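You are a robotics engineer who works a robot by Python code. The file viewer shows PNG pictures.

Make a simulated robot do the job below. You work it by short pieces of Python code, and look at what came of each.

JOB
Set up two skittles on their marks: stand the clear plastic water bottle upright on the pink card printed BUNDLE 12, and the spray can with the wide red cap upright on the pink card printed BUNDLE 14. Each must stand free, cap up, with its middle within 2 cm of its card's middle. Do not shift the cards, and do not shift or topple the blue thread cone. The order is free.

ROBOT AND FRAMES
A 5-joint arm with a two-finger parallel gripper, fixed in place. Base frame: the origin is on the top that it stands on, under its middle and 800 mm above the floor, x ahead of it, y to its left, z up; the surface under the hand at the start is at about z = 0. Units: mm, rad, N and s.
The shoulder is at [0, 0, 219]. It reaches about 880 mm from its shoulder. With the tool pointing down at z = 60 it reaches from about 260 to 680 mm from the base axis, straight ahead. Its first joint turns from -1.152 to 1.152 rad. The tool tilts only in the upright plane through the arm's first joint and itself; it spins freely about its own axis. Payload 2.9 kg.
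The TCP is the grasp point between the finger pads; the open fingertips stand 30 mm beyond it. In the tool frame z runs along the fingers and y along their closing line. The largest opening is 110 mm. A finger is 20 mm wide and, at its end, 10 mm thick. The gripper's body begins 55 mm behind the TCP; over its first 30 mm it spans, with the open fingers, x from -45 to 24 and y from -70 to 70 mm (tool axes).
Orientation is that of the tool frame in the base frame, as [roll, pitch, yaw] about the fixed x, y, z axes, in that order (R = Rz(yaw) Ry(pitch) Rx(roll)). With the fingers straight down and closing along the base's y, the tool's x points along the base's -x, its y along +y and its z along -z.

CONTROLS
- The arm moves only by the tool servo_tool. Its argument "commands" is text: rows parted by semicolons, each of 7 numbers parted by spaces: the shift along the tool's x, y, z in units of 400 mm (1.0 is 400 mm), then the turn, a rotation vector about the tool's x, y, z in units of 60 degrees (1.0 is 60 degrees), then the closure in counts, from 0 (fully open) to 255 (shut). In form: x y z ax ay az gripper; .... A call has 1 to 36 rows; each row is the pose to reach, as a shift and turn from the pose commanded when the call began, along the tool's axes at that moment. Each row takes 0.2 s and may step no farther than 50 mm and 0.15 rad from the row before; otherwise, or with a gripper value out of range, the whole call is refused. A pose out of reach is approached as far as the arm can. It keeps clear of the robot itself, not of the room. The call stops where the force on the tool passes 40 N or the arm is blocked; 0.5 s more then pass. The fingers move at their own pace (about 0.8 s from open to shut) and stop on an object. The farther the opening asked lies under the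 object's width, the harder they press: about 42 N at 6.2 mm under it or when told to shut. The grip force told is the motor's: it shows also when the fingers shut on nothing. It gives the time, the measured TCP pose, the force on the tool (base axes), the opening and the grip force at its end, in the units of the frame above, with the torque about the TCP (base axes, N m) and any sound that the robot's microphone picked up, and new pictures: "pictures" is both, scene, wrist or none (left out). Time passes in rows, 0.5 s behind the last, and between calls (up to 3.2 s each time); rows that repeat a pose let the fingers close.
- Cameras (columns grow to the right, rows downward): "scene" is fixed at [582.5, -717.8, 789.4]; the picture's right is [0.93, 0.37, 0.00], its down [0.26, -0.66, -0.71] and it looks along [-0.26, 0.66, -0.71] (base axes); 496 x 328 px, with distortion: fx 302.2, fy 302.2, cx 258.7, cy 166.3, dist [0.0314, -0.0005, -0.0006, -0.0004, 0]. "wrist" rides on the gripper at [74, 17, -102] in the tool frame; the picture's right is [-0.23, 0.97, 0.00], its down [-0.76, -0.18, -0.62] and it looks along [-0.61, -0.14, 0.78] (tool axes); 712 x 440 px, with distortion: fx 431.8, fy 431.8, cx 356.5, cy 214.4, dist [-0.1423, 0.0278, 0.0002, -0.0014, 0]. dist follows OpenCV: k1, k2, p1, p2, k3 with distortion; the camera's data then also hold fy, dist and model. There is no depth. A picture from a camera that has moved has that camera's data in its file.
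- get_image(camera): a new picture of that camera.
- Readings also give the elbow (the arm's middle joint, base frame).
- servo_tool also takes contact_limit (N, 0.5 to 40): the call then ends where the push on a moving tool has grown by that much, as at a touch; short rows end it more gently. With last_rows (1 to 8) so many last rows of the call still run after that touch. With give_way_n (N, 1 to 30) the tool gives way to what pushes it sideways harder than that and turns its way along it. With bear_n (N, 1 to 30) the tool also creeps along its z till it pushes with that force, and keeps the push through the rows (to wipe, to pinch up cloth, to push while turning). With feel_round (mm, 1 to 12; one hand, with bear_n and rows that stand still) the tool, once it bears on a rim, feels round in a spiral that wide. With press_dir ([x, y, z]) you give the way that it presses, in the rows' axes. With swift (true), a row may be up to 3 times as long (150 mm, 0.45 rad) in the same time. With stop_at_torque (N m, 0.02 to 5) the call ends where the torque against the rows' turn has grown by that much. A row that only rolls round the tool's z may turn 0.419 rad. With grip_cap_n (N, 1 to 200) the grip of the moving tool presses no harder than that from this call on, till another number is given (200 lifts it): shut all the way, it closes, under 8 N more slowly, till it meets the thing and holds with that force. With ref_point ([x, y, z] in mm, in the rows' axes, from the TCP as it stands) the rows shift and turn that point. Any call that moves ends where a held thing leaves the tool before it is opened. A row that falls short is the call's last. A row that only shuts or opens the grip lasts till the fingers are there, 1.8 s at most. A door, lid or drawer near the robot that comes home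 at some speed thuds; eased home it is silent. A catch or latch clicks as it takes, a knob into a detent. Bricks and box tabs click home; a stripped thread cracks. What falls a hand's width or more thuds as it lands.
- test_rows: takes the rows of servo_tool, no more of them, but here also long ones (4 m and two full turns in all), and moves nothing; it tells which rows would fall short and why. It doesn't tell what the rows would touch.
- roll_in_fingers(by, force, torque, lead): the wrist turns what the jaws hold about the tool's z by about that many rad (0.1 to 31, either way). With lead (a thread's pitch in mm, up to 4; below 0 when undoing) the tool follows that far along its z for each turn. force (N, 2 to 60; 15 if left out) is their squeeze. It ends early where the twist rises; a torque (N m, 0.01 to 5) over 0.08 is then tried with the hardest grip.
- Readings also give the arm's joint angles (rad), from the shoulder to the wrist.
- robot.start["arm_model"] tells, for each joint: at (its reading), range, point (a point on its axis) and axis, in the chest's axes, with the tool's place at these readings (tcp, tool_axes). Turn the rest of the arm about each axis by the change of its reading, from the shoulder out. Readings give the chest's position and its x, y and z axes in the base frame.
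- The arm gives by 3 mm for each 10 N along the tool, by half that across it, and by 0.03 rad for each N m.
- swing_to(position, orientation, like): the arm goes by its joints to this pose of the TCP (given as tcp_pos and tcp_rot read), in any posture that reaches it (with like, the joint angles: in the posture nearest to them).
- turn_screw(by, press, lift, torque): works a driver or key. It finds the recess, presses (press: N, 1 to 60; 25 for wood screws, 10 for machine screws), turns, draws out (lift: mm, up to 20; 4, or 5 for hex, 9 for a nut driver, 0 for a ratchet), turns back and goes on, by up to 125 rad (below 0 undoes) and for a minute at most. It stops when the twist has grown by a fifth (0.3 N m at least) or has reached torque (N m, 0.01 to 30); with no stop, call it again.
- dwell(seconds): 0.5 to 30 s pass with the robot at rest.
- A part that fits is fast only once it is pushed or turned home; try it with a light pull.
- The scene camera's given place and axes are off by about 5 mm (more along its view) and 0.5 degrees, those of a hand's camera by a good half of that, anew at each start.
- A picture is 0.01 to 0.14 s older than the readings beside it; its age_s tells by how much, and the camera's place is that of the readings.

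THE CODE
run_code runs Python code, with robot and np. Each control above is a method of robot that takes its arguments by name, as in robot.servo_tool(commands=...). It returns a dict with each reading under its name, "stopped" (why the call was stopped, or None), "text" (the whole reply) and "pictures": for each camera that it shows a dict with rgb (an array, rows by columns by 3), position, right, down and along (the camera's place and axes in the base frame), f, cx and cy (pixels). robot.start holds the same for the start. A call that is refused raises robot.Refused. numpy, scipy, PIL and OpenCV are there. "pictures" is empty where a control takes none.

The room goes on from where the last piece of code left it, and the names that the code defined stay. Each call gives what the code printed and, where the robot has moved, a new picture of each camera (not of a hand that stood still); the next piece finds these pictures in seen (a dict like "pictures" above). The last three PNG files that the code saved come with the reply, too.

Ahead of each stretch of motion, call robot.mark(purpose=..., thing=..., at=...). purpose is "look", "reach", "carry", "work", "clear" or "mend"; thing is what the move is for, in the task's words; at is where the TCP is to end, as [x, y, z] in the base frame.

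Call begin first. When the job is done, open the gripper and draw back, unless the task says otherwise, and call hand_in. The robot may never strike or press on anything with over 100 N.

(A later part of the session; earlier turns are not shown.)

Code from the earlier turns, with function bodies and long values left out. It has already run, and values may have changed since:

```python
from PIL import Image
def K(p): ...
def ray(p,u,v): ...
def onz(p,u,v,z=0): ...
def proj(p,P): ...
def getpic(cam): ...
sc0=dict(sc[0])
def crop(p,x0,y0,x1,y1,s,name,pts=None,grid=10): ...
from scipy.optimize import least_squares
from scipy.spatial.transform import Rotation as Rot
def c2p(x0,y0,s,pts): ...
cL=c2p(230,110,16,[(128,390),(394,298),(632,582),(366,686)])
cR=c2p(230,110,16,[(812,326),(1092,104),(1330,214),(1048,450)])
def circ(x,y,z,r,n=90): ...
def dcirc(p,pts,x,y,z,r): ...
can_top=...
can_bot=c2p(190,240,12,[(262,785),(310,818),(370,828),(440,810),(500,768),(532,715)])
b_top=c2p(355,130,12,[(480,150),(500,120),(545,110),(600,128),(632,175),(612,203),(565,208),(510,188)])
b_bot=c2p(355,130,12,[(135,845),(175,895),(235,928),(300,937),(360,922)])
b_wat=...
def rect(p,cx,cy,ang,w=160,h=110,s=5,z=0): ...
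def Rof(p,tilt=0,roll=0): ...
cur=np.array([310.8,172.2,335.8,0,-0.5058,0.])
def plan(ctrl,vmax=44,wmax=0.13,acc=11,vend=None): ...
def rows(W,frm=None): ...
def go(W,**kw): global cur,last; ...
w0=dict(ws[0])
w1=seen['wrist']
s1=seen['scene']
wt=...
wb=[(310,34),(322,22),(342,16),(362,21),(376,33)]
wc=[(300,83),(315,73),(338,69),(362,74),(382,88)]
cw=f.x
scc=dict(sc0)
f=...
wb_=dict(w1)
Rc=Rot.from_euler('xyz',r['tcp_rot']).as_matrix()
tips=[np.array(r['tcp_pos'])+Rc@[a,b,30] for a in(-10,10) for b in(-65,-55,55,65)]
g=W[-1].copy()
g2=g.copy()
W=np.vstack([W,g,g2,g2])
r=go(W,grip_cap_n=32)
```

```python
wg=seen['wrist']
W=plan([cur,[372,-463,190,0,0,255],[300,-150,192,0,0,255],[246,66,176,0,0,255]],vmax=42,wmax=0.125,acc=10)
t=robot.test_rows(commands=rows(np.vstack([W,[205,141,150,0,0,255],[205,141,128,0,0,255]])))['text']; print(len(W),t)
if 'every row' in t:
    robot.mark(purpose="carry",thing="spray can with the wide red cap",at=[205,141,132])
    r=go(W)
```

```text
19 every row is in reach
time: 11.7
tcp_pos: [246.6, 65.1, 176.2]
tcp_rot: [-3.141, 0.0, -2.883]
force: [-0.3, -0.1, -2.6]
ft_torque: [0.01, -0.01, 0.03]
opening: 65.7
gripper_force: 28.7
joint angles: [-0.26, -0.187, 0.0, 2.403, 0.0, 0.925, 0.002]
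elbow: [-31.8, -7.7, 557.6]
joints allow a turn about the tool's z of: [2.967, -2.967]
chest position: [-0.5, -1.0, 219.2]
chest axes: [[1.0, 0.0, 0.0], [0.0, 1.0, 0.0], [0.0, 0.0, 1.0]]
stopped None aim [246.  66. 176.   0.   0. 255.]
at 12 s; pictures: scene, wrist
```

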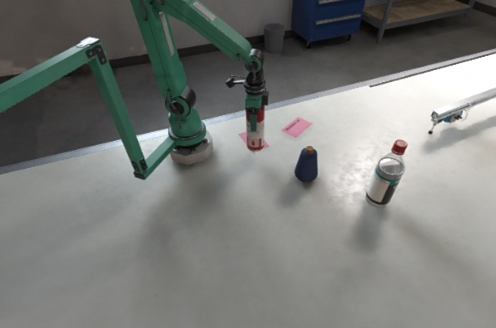

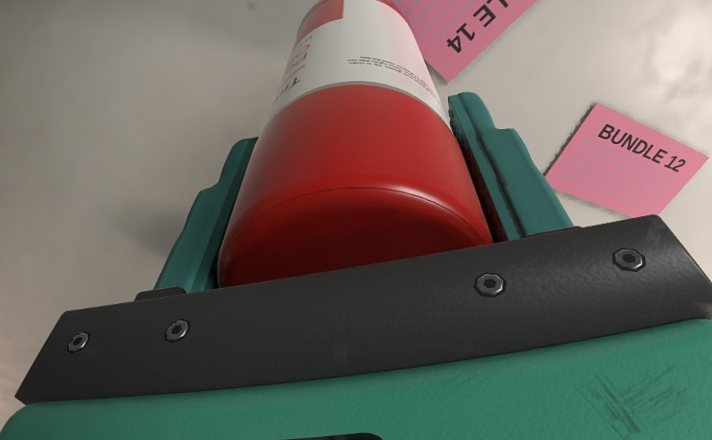

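```python
w2=seen['wrist']
for n,q in dict(L2=(448,83),Ledge=(535,0),Ledge2=(424,57),R0=(596.5,101.5),R1=(709,157.5),R3=(541,186)).items(): print(n,onz(w2,*q,0.5))
print(onz(w0,410.5,24,0.5),onz(w0,532,39.3,0.5))
PLc=np.array([onz(scc,*q) for q in cL]);PRc=np.array([onz(scc,*q) for q in cR]); print(PLc,PLc.mean(0),PRc,PRc.mean(0))
c=onz(w2,448,83,.5); e=onz(w2,535,0,.5)-c; e/=np.linalg.norm(e); n=np.array([-e[1],e[0],0]); print(np.arctan2(-e[1],-e[0]),c+63.5*e+38*n)
crop(w2,380,0,712,230,4,'a.png',np.vstack([proj(w2,PLc),proj(w2,PRc)]),grid=20)
Rc=Rot.from_euler('xyz',r['tcp_rot']).as_matrix(); p=r['tcp_pos']
crop(w2,200,0,520,300,3,'b.png',np.vstack([proj(w2,circ(p[0],p[1],p[2]+z,rr)) for z,rr in((-129,32.5),(-6,32.5),(40,31))]),grid=20)
```

```text
L2 [278.06 128.64   0.5 ]
Ledge [220.23 176.03   0.5 ]
Ledge2 [260.89 110.26   0.5 ]
R0 [285.   239.64   0.5 ]
R1 [325.36 360.     0.5 ]
R3 [360.2  218.24   0.5 ]
[357.81 216.17   0.5 ] [397.3 336.7   0.5]
[[130.1  150.57   0.  ]
 [178.88 211.45   0.  ]
 [277.2  129.07   0.  ]
 [231.1   69.62   0.  ]] [204.32 140.18   0.  ] [[284.95 241.31   0.  ]
 [324.16 362.63   0.  ]
 [398.05 338.42   0.  ]
 [357.34 215.9    0.  ]] [341.12 289.56   0.  ]
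-0.6865057901779398 [204.86 139.5    0.5 ]
at 12 s; pictures: a.png, b.png
```

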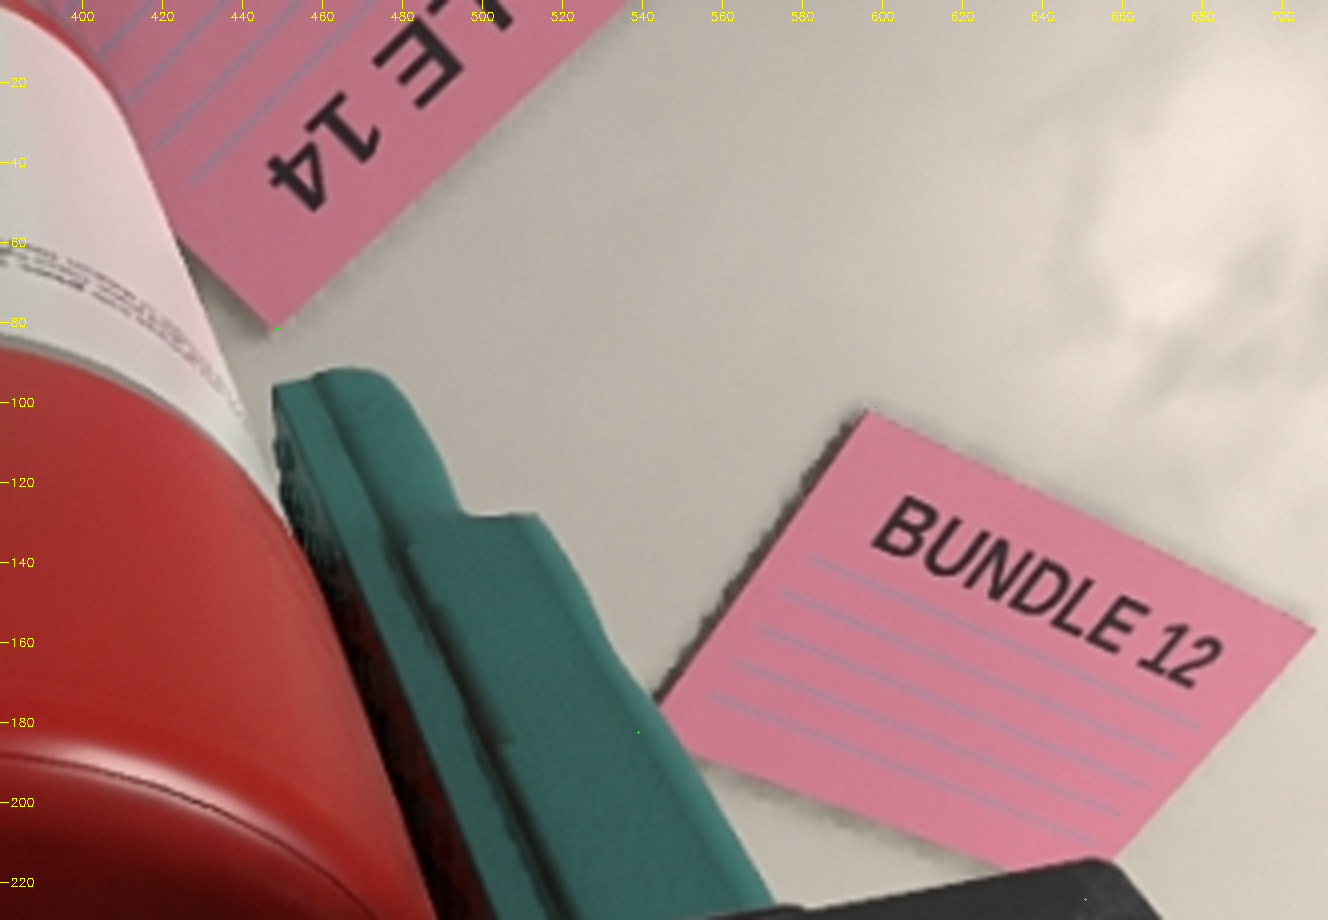

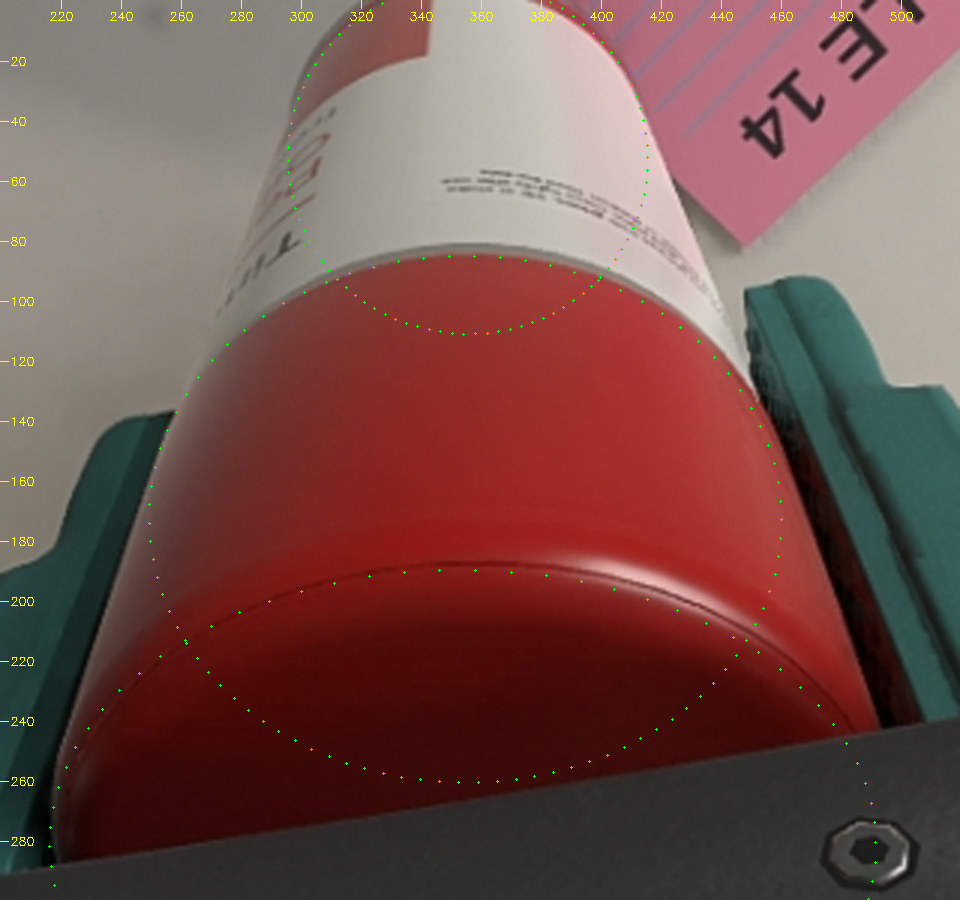

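```python
robot.mark(purpose="carry",thing="spray can with the wide red cap",at=[205,140,131])
W=plan([cur,[205.3,140.2,174,0,0,255],[205.3,140.2,138,0,0,255]],vmax=34,wmax=0.11,acc=9)
r=go(W)
W=np.array([[205.3,140.2,z,0,0,255] for z in (135.5,133.5,132,130.7,129.5,128.5)])
r=go(W,contact_limit=3)
```

```text
time: 13.8
tcp_pos: [206.2, 138.6, 138.0]
tcp_rot: [3.14, 0.002, -2.543]
force: [-0.3, 0.5, -3.1]
ft_torque: [0.02, 0.02, -0.03]
opening: 65.7
gripper_force: 29.2
joint angles: [-0.599, -0.119, 0.0, 2.482, 0.0, 0.777, -0.002]
elbow: [-8.2, -5.1, 563.4]
joints allow a turn about the tool's z of: [2.967, -2.967]
chest position: [-0.5, -1.0, 219.2]
chest axes: [[1.0, 0.0, 0.0], [0.0, 1.0, 0.0], [0.0, 0.0, 1.0]]
stopped None aim [205.3 140.2 138.    0.    0.  255. ]
time: 15.2
tcp_pos: [205.1, 139.9, 133.7]
tcp_rot: [3.141, 0.002, -2.544]
force: [-0.8, -0.2, -2.7]
ft_torque: [-0.02, 0.0, 0.01]
opening: 65.7
gripper_force: 29.2
joint angles: [-0.599, -0.108, 0.0, 2.487, 0.0, 0.761, -0.002]
elbow: [-6.2, -4.3, 560.2]
joints allow a turn about the tool's z of: [2.967, -2.967]
chest position: [-0.5, -1.0, 219.2]
chest axes: [[1.0, 0.0, 0.0], [0.0, 1.0, 0.0], [0.0, 0.0, 1.0]]
stopped in row 4: the force on the tool changed by as much as was asked; the commanded pose now lies on the row's line, as far along as the tool got
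stopped stopped in row 4: the force on the tool changed by as much as was asked; the commanded pose now lies on the row's line, as far along as the tool got aim [205.3 140.2 128.5   0.    0.  255. ]
at 15 s; pictures: scene, wrist
```

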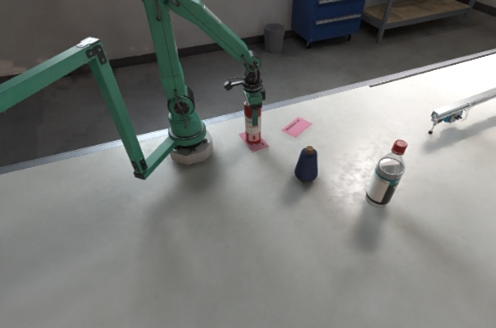

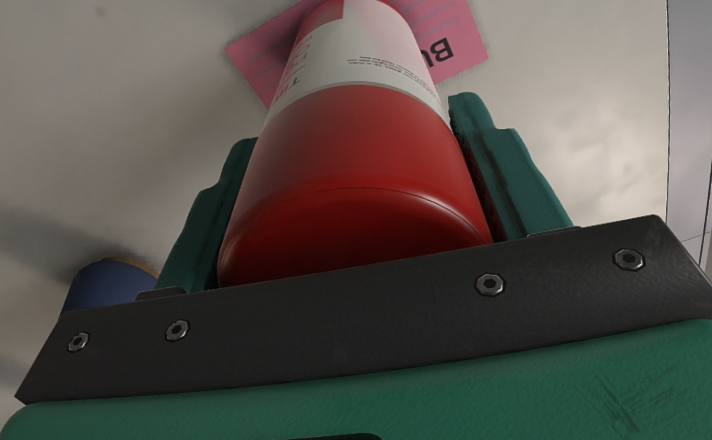

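```python
w3=seen['wrist']
print([onz(w3,*q,1) for q in ((222.5,48),(488,59))])
f=least_squares(lambda a:dcirc(scc,b_top,a[0],a[1],a[2],a[3])+dcirc(scc,b_bot,a[0],a[1],4,a[4]-3)+dcirc(scc,b_wat,a[0],a[1],a[5],a[4]),[705,30,230,20,42,160]); print('bottle',f.x); bot=f.x
cur=np.array([205.3,140.2,133.6,0,0,255])
robot.mark(purpose="clear",thing="spray can with the wide red cap",at=[222,141,238])
a=[205.3,140.2,132.6,0,0,255]; b=[205.3,140.2,132.6,0,0,35]
W=np.vstack([a,a,b,plan([b,[205.3,140.2,212,0,0,35],[222,141,238,0,0,35]],vmax=40,acc=12)])
r=go(W)
```

```text
[array([228.24,  70.64,   1.  ]), array([180.75, 209.46,   1.  ])]
bottle [700.72   6.02 249.7   16.69  36.6  161.89]
time: 17.7
tcp_pos: [222.2, 140.1, 237.4]
tcp_rot: [-3.141, -0.001, -2.575]
force: [0.2, 0.6, 0.1]
ft_torque: [0.02, 0.03, 0.02]
opening: 94.6
gripper_force: 0.1
joint angles: [-0.564, -0.255, 0.0, 2.258, 0.0, 1.138, -0.002]
elbow: [-50.5, -30.9, 555.3]
joints allow a turn about the tool's z of: [2.967, -2.967]
chest position: [-0.5, -1.0, 219.2]
chest axes: [[1.0, 0.0, 0.0], [0.0, 1.0, 0.0], [0.0, 0.0, 1.0]]
stopped None aim [222. 141. 238.   0.   0.  35.]
at 18 s; pictures: scene, wrist
```

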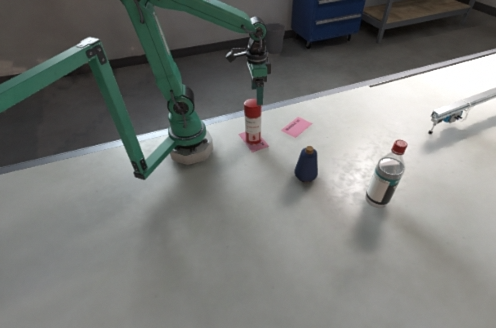

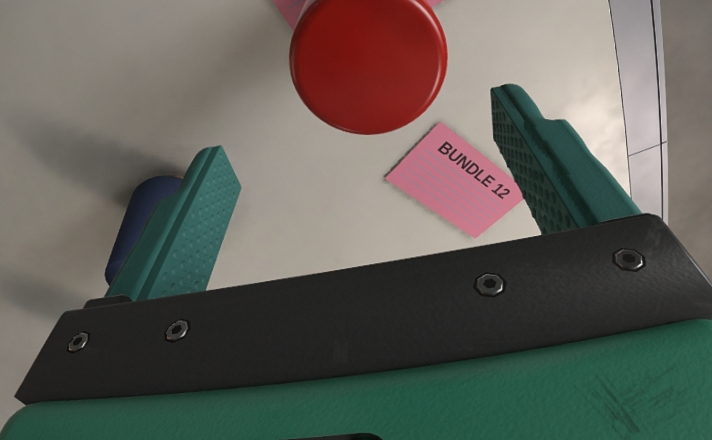

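```python
w4=seen['wrist']
P=np.array([onz(w4,*q,1) for q in ((441,122),(386,178),(475,238))]); print(P,(P[0]+P[2])/2)
TH=0.55
W=plan([cur,[440,75,305,TH*.55,0,55],[657,6,306,TH,0,80]],vmax=42,acc=10)
t=robot.test_rows(commands=rows(np.vstack([W,[694,6,250,TH,0,80],[694,6,300,TH,0,80],[336,284,250,TH,0,80]])))['text']; print(len(W),t)
if 'every row' in t:
    robot.mark(purpose="reach",thing="clear plastic water bottle",at=[694,6,250])
    r=go(W)
```

```text
[[286.16 239.75   1.  ]
 [356.81 215.93   1.  ]
 [396.27 334.18   1.  ]] [341.21 286.96   1.  ]
16 every row is in reach
time: 21.6
tcp_pos: [657.0, 6.9, 305.8]
tcp_rot: [3.138, 0.547, -3.133]
force: [-0.6, 0.3, 0.8]
ft_torque: [-0.02, -0.01, 0.01]
opening: 74.4
gripper_force: 0.1
joint angles: [-0.01, 0.585, 0.0, 1.098, 0.0, 0.913, 0.002]
elbow: [212.4, 2.6, 486.8]
joints allow a turn about the tool's z of: [2.967, -2.967]
chest position: [-0.5, -1.0, 219.2]
chest axes: [[1.0, 0.0, 0.0], [0.0, 1.0, 0.0], [0.0, 0.0, 1.0]]
stopped None aim [657.     6.   306.     0.55   0.    80.  ]
at 22 s; pictures: scene, wrist
```

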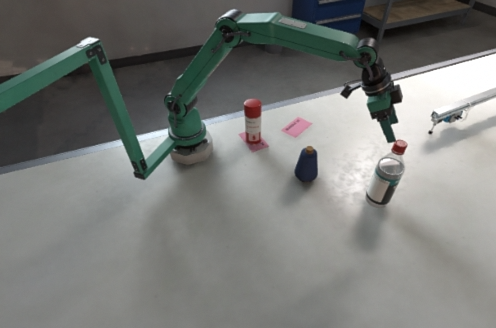

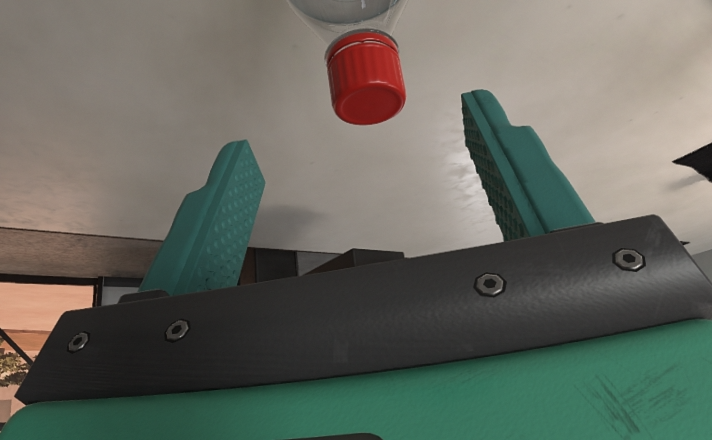

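```python
w5=seen['wrist']; s5=seen['scene']
wt=[(333,107),(341,93),(355,85),(370,82),(390,84),(405,95),(402,109),(388,120),(368,125),(345,121)]
f=least_squares(lambda a:dcirc(w5,wt,*a)+dcirc(scc,b_top,*a),[701,6,249,16]); print('tri',f.x,f.fun); cb=f.x
w5c=dict(w5); w5c['cx']=w5['cx']-1.7; w5c['cy']=w5['cy']-3
f=least_squares(lambda a:dcirc(w5c,wt,*a)+dcirc(scc,b_top,*a),[701,6,249,16]); print('tri corr',f.x)
crop(w5,270,0,430,140,7,'a.png',np.vstack([proj(w5,circ(cb[0],cb[1],cb[2]+z,cb[3]+d)) for z,d in((0,0),(-20,0),(-27,.5))]))
Rc=Rot.from_euler('xyz',r['tcp_rot']).as_matrix()
tips=[np.array(r['tcp_pos'])+Rc@[a,b,30] for a in(-10,10) for b in(-47,-37.2,37.2,47)]
crop(s5,360,100,420,170,14,'b.png',np.vstack([proj(scc,tips),proj(scc,circ(*cb))]))
```

```text
tri [702.35  11.74 245.35  16.46] [-0.17 -0.11 -0.02 -0.31 -0.59 -0.3  -0.39 -0.03 -0.15 -0.82  0.16 -0.27
  1.11  0.72 -0.44  0.38  0.74  0.47]
tri corr [703.15  11.51 246.12  16.56]
at 22 s; pictures: a.png, b.png
```

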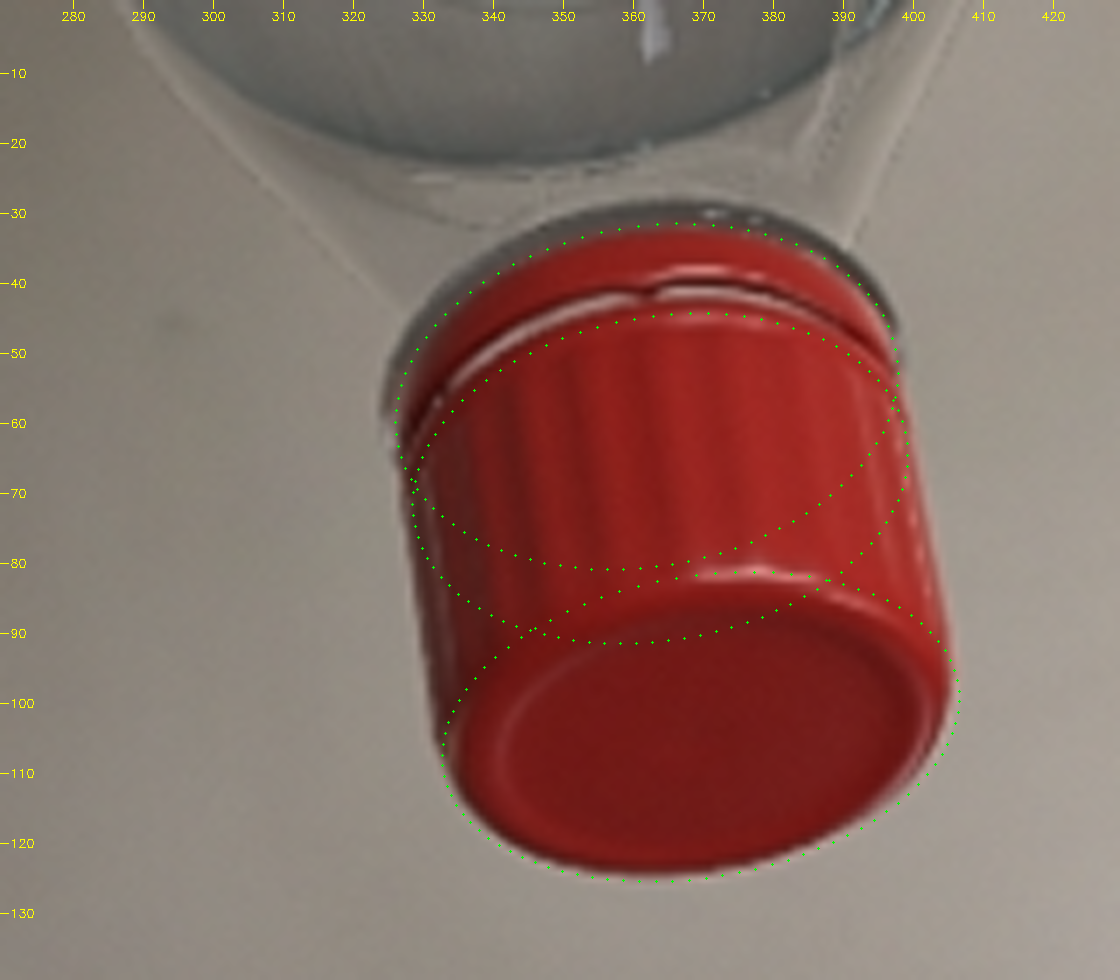

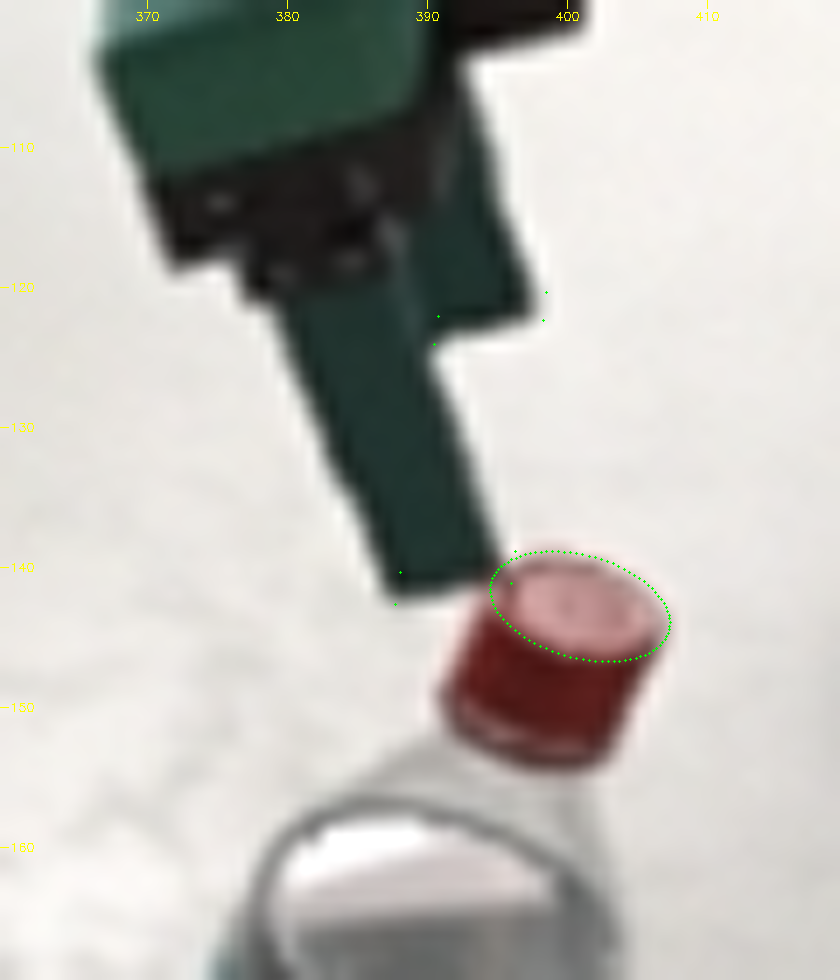

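```python
robot.mark(purpose="reach",thing="clear plastic water bottle",at=[697,11,244])
W=plan([cur,[680,11,272,TH,0,90],[697,11,244,TH,0,110]],vmax=30,acc=9)
g=W[-1].copy(); g2=g.copy(); g2[5]=255
r=go(np.vstack([W,g,g2,g2]),grip_cap_n=40)
```

```text
time: 24.1
tcp_pos: [697.1, 11.1, 244.0]
tcp_rot: [3.141, 0.547, -3.127]
force: [0.3, 0.7, -0.3]
mean force: [-0.01, 0.33, 0.25]
ft_torque: [-0.01, 0.01, 0.01]
opening: 33.6
gripper_force: 42.2
joint angles: [-0.016, 0.752, 0.0, 0.998, 0.0, 0.841, 0.002]
elbow: [253.6, 3.8, 447.3]
joints allow a turn about the tool's z of: [2.967, -2.967]
chest position: [-0.5, -1.0, 219.2]
chest axes: [[1.0, 0.0, 0.0], [0.0, 1.0, 0.0], [0.0, 0.0, 1.0]]
stopped None aim [697.    11.   244.     0.55   0.   255.  ]
at 24 s; pictures: scene, wrist
```

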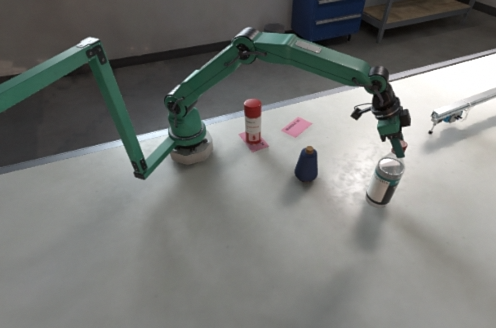

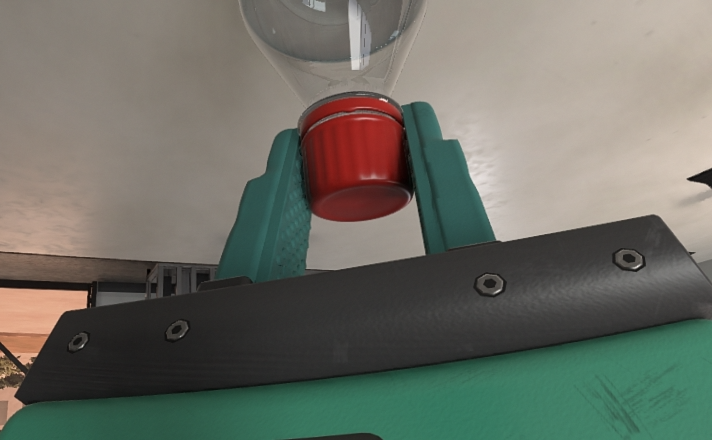

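```python
w6=seen['wrist']
W=plan([cur,[697,11,288,TH,0,255],[530,180,294,TH,0,255],[336.5,284,292,TH,0,255],[336.5,284,257,TH,0,255]],vmax=32,acc=5)
print(len(W),np.min(np.hypot(W[:,0]-460,W[:,1]-18)))
t=robot.test_rows(commands=rows(W))['text']; print(t)
if 'every row' in t:
    robot.mark(purpose="carry",thing="clear plastic water bottle",at=[336.5,284,246])
    r=go(W)
    s7=seen['scene']; w7=seen['wrist']; dz=r['tcp_pos'][2]-244
    crop(s7,265,50,330,150,10,'a.png',np.vstack([proj(scc,circ(341.3,288,z+dz,rr,50)) for z,rr in((4,34),(159,36.6),(245.5,16.5))]))
```

```text
22 161.83650709793295
every row is in reach
time: 28.9
tcp_pos: [336.4, 284.2, 256.3]
tcp_rot: [3.14, 0.551, -2.443]
force: [0.5, 0.0, -7.1]
ft_torque: [-0.04, 0.05, 0.0]
opening: 33.6
gripper_force: 42.4
joint angles: [-0.702, -0.024, 0.0, 2.077, 0.0, 0.538, 0.002]
elbow: [15.7, 13.7, 561.1]
joints allow a turn about the tool's z of: [2.967, -2.967]
chest position: [-0.5, -1.0, 219.2]
chest axes: [[1.0, 0.0, -0.0001], [0.0, 1.0, 0.0], [0.0001, 0.0, 1.0]]
stopped None aim [336.5  284.   257.     0.55   0.   255.  ]
at 29 s; pictures: scene, wrist, a.png
```

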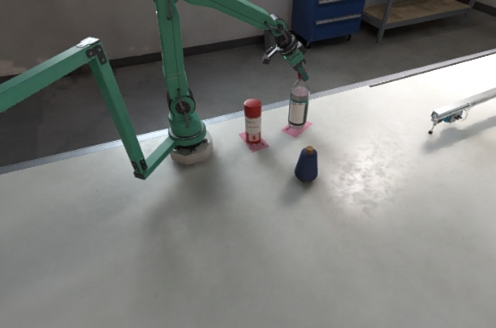

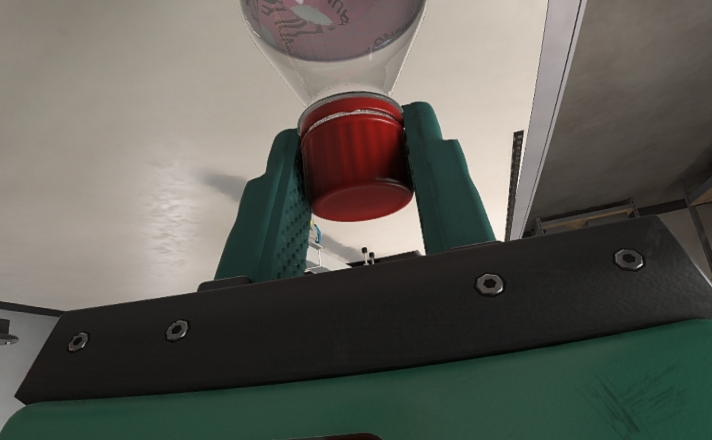

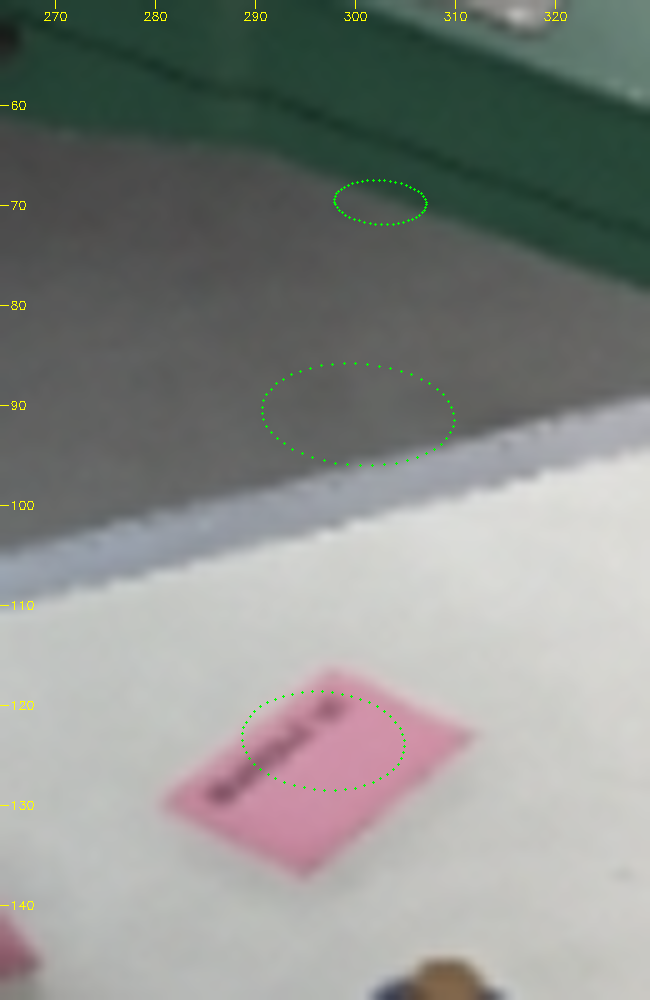

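```python
s7=seen['scene']
crop(s7,265,50,330,150,10,'a.png',np.vstack([proj(scc,circ(341.3,288,z+dz,rr,50)) for z,rr in((4,34),(159,36.6),(245.5,16.5))]))
```

```text
at 29 s; pictures: a.png
```

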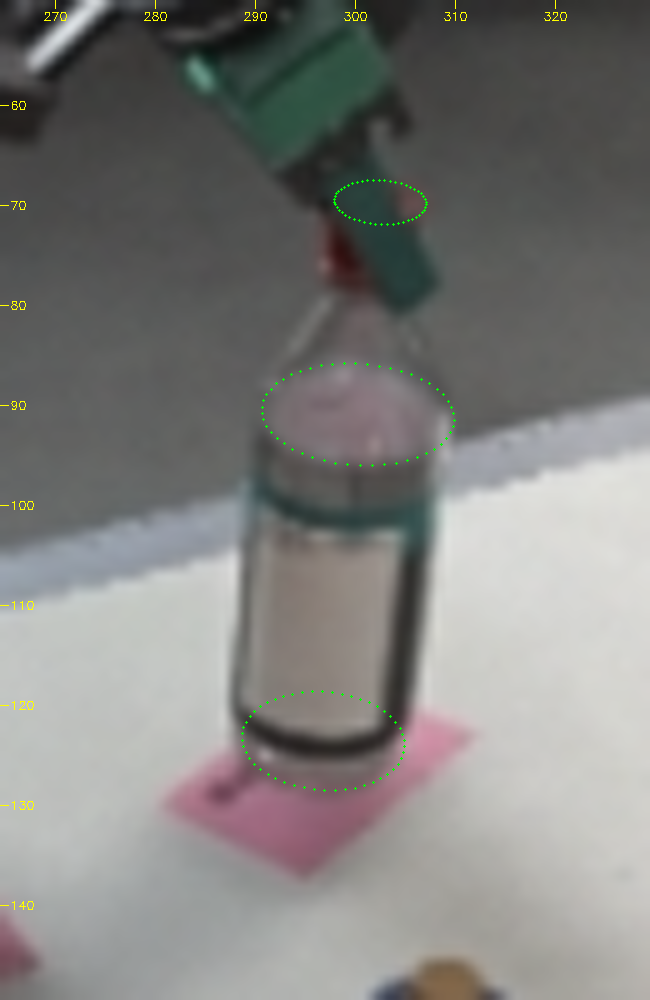

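```python
robot.mark(purpose="carry",thing="clear plastic water bottle",at=[336.5,284,245])
W=np.array([[336.5,284,z,TH,0,255] for z in (253.5,250,248,246.5,245.3,244.3,243.5)])
r=go(W,contact_limit=8)
```

```text
time: 30.7
tcp_pos: [337.3, 283.6, 246.1]
tcp_rot: [3.14, 0.551, -2.443]
force: [0.1, 0.1, -2.2]
ft_torque: [-0.08, 0.08, 0.0]
opening: 33.6
gripper_force: 42.0
joint angles: [-0.7, -0.01, 0.0, 2.098, 0.0, 0.503, 0.002]
elbow: [18.6, 15.7, 556.6]
joints allow a turn about the tool's z of: [2.967, -2.967]
chest position: [-0.5, -1.0, 219.2]
chest axes: [[1.0, 0.0, 0.0], [0.0, 1.0, 0.0], [0.0, 0.0, 1.0]]
stopped None aim [336.5  284.   243.5    0.55   0.   255.  ]
at 31 s; pictures: scene, wrist
```

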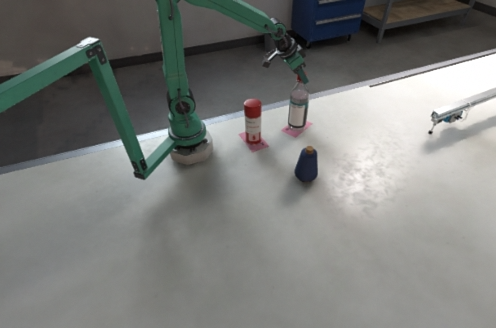

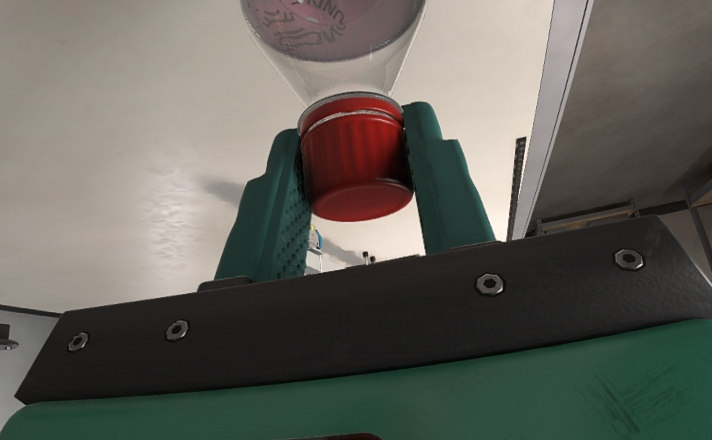

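```python
e=np.array([336.5,284,242.6])-Rof(cur[:3],TH)[:,2]*125
robot.mark(purpose="clear",thing="clear plastic water bottle",at=[float(x) for x in e])
a=[336.5,284,242.6,TH,0,255]; b=[336.5,284,242.6,TH,0,70]
W=np.vstack([a,b,plan([b,[*e,TH,0,0]],vmax=36,acc=10)])
r=go(W)
```

```text
time: 33.5
tcp_pos: [287.2, 241.0, 348.7]
tcp_rot: [-3.141, 0.554, -2.443]
force: [0.6, 0.3, -0.1]
ft_torque: [0.0, 0.0, 0.01]
opening: 108.9
gripper_force: 0.1
joint angles: [-0.698, -0.293, 0.0, 2.047, 0.0, 0.833, 0.0]
elbow: [-52.2, -43.7, 555.8]
joints allow a turn about the tool's z of: [2.967, -2.967]
chest position: [-0.5, -1.0, 219.2]
chest axes: [[1.0, 0.0, 0.0], [0.0, 1.0, 0.0], [0.0, 0.0, 1.0]]
stopped None aim [286.57 241.86 349.17   0.55   0.     0.  ]
at 33 s; pictures: scene, wrist
```

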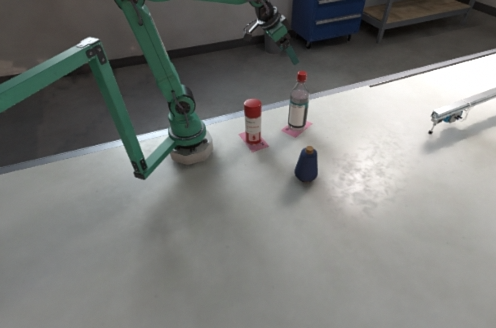

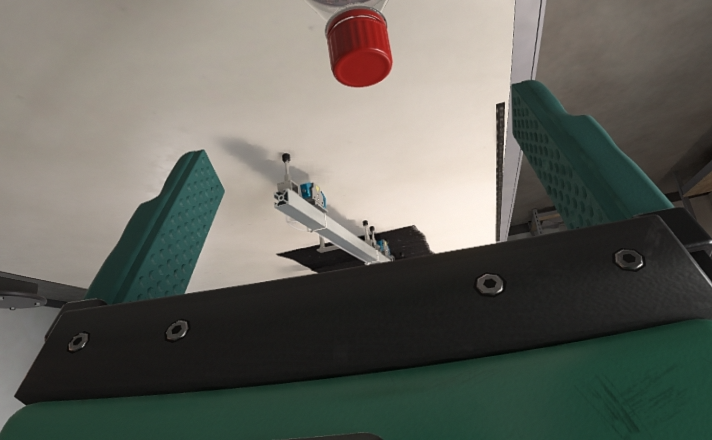

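```python
w8=seen['wrist']; s8=seen['scene']
f=least_squares(lambda a:dcirc(w8,[(332,72),(342,83),(360,87),(380,82),(392,67),(384,53),(362,49),(342,57)],a[0],a[1],247,a[2]),[341,288,16]); print('bottle cap',f.x,np.hypot(f.x[0]-341.3,f.x[1]-288))
f=least_squares(lambda a:dcirc(w4,[(290,58),(305,104),(335,127),(370,134),(410,123),(438,95),(448,55)],a[0],a[1],173,a[2]),[205,140,31]); print('can cap',f.x,np.hypot(f.x[0]-204.7,f.x[1]-140))
pts=np.vstack([np.array(cL),np.array(cR)])
crop(sc0,230,62,325,190,7,'x.png',pts); crop(s8,230,62,325,190,7,'y.png',np.vstack([pts,proj(scc,circ(341.3,288,5,34,40)),proj(scc,circ(204.7,140,3,32.5,40))]))
import os
im=np.hstack([np.array(Image.open(n)) for n in('x.png','y.png')]); os.remove('x.png'); os.remove('y.png'); Image.fromarray(im).save('a.png')
```

```text
bottle cap [342.15 287.62  15.94] 0.9296251491594136
can cap [204.83 138.76  31.48] 1.2517370390005982
at 33 s; pictures: a.png
```

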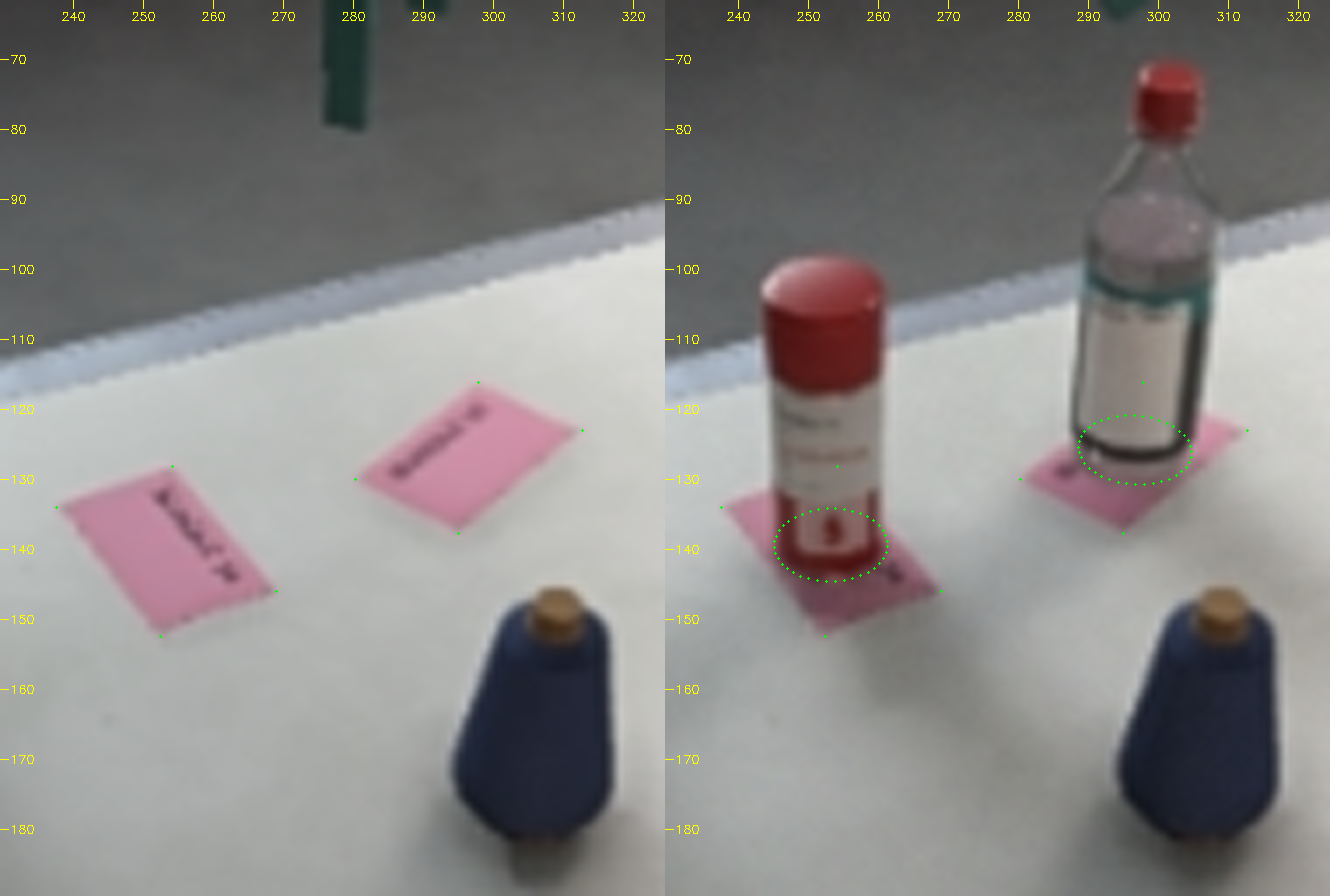

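Request:
hand_in()

```text
Handed in.
```

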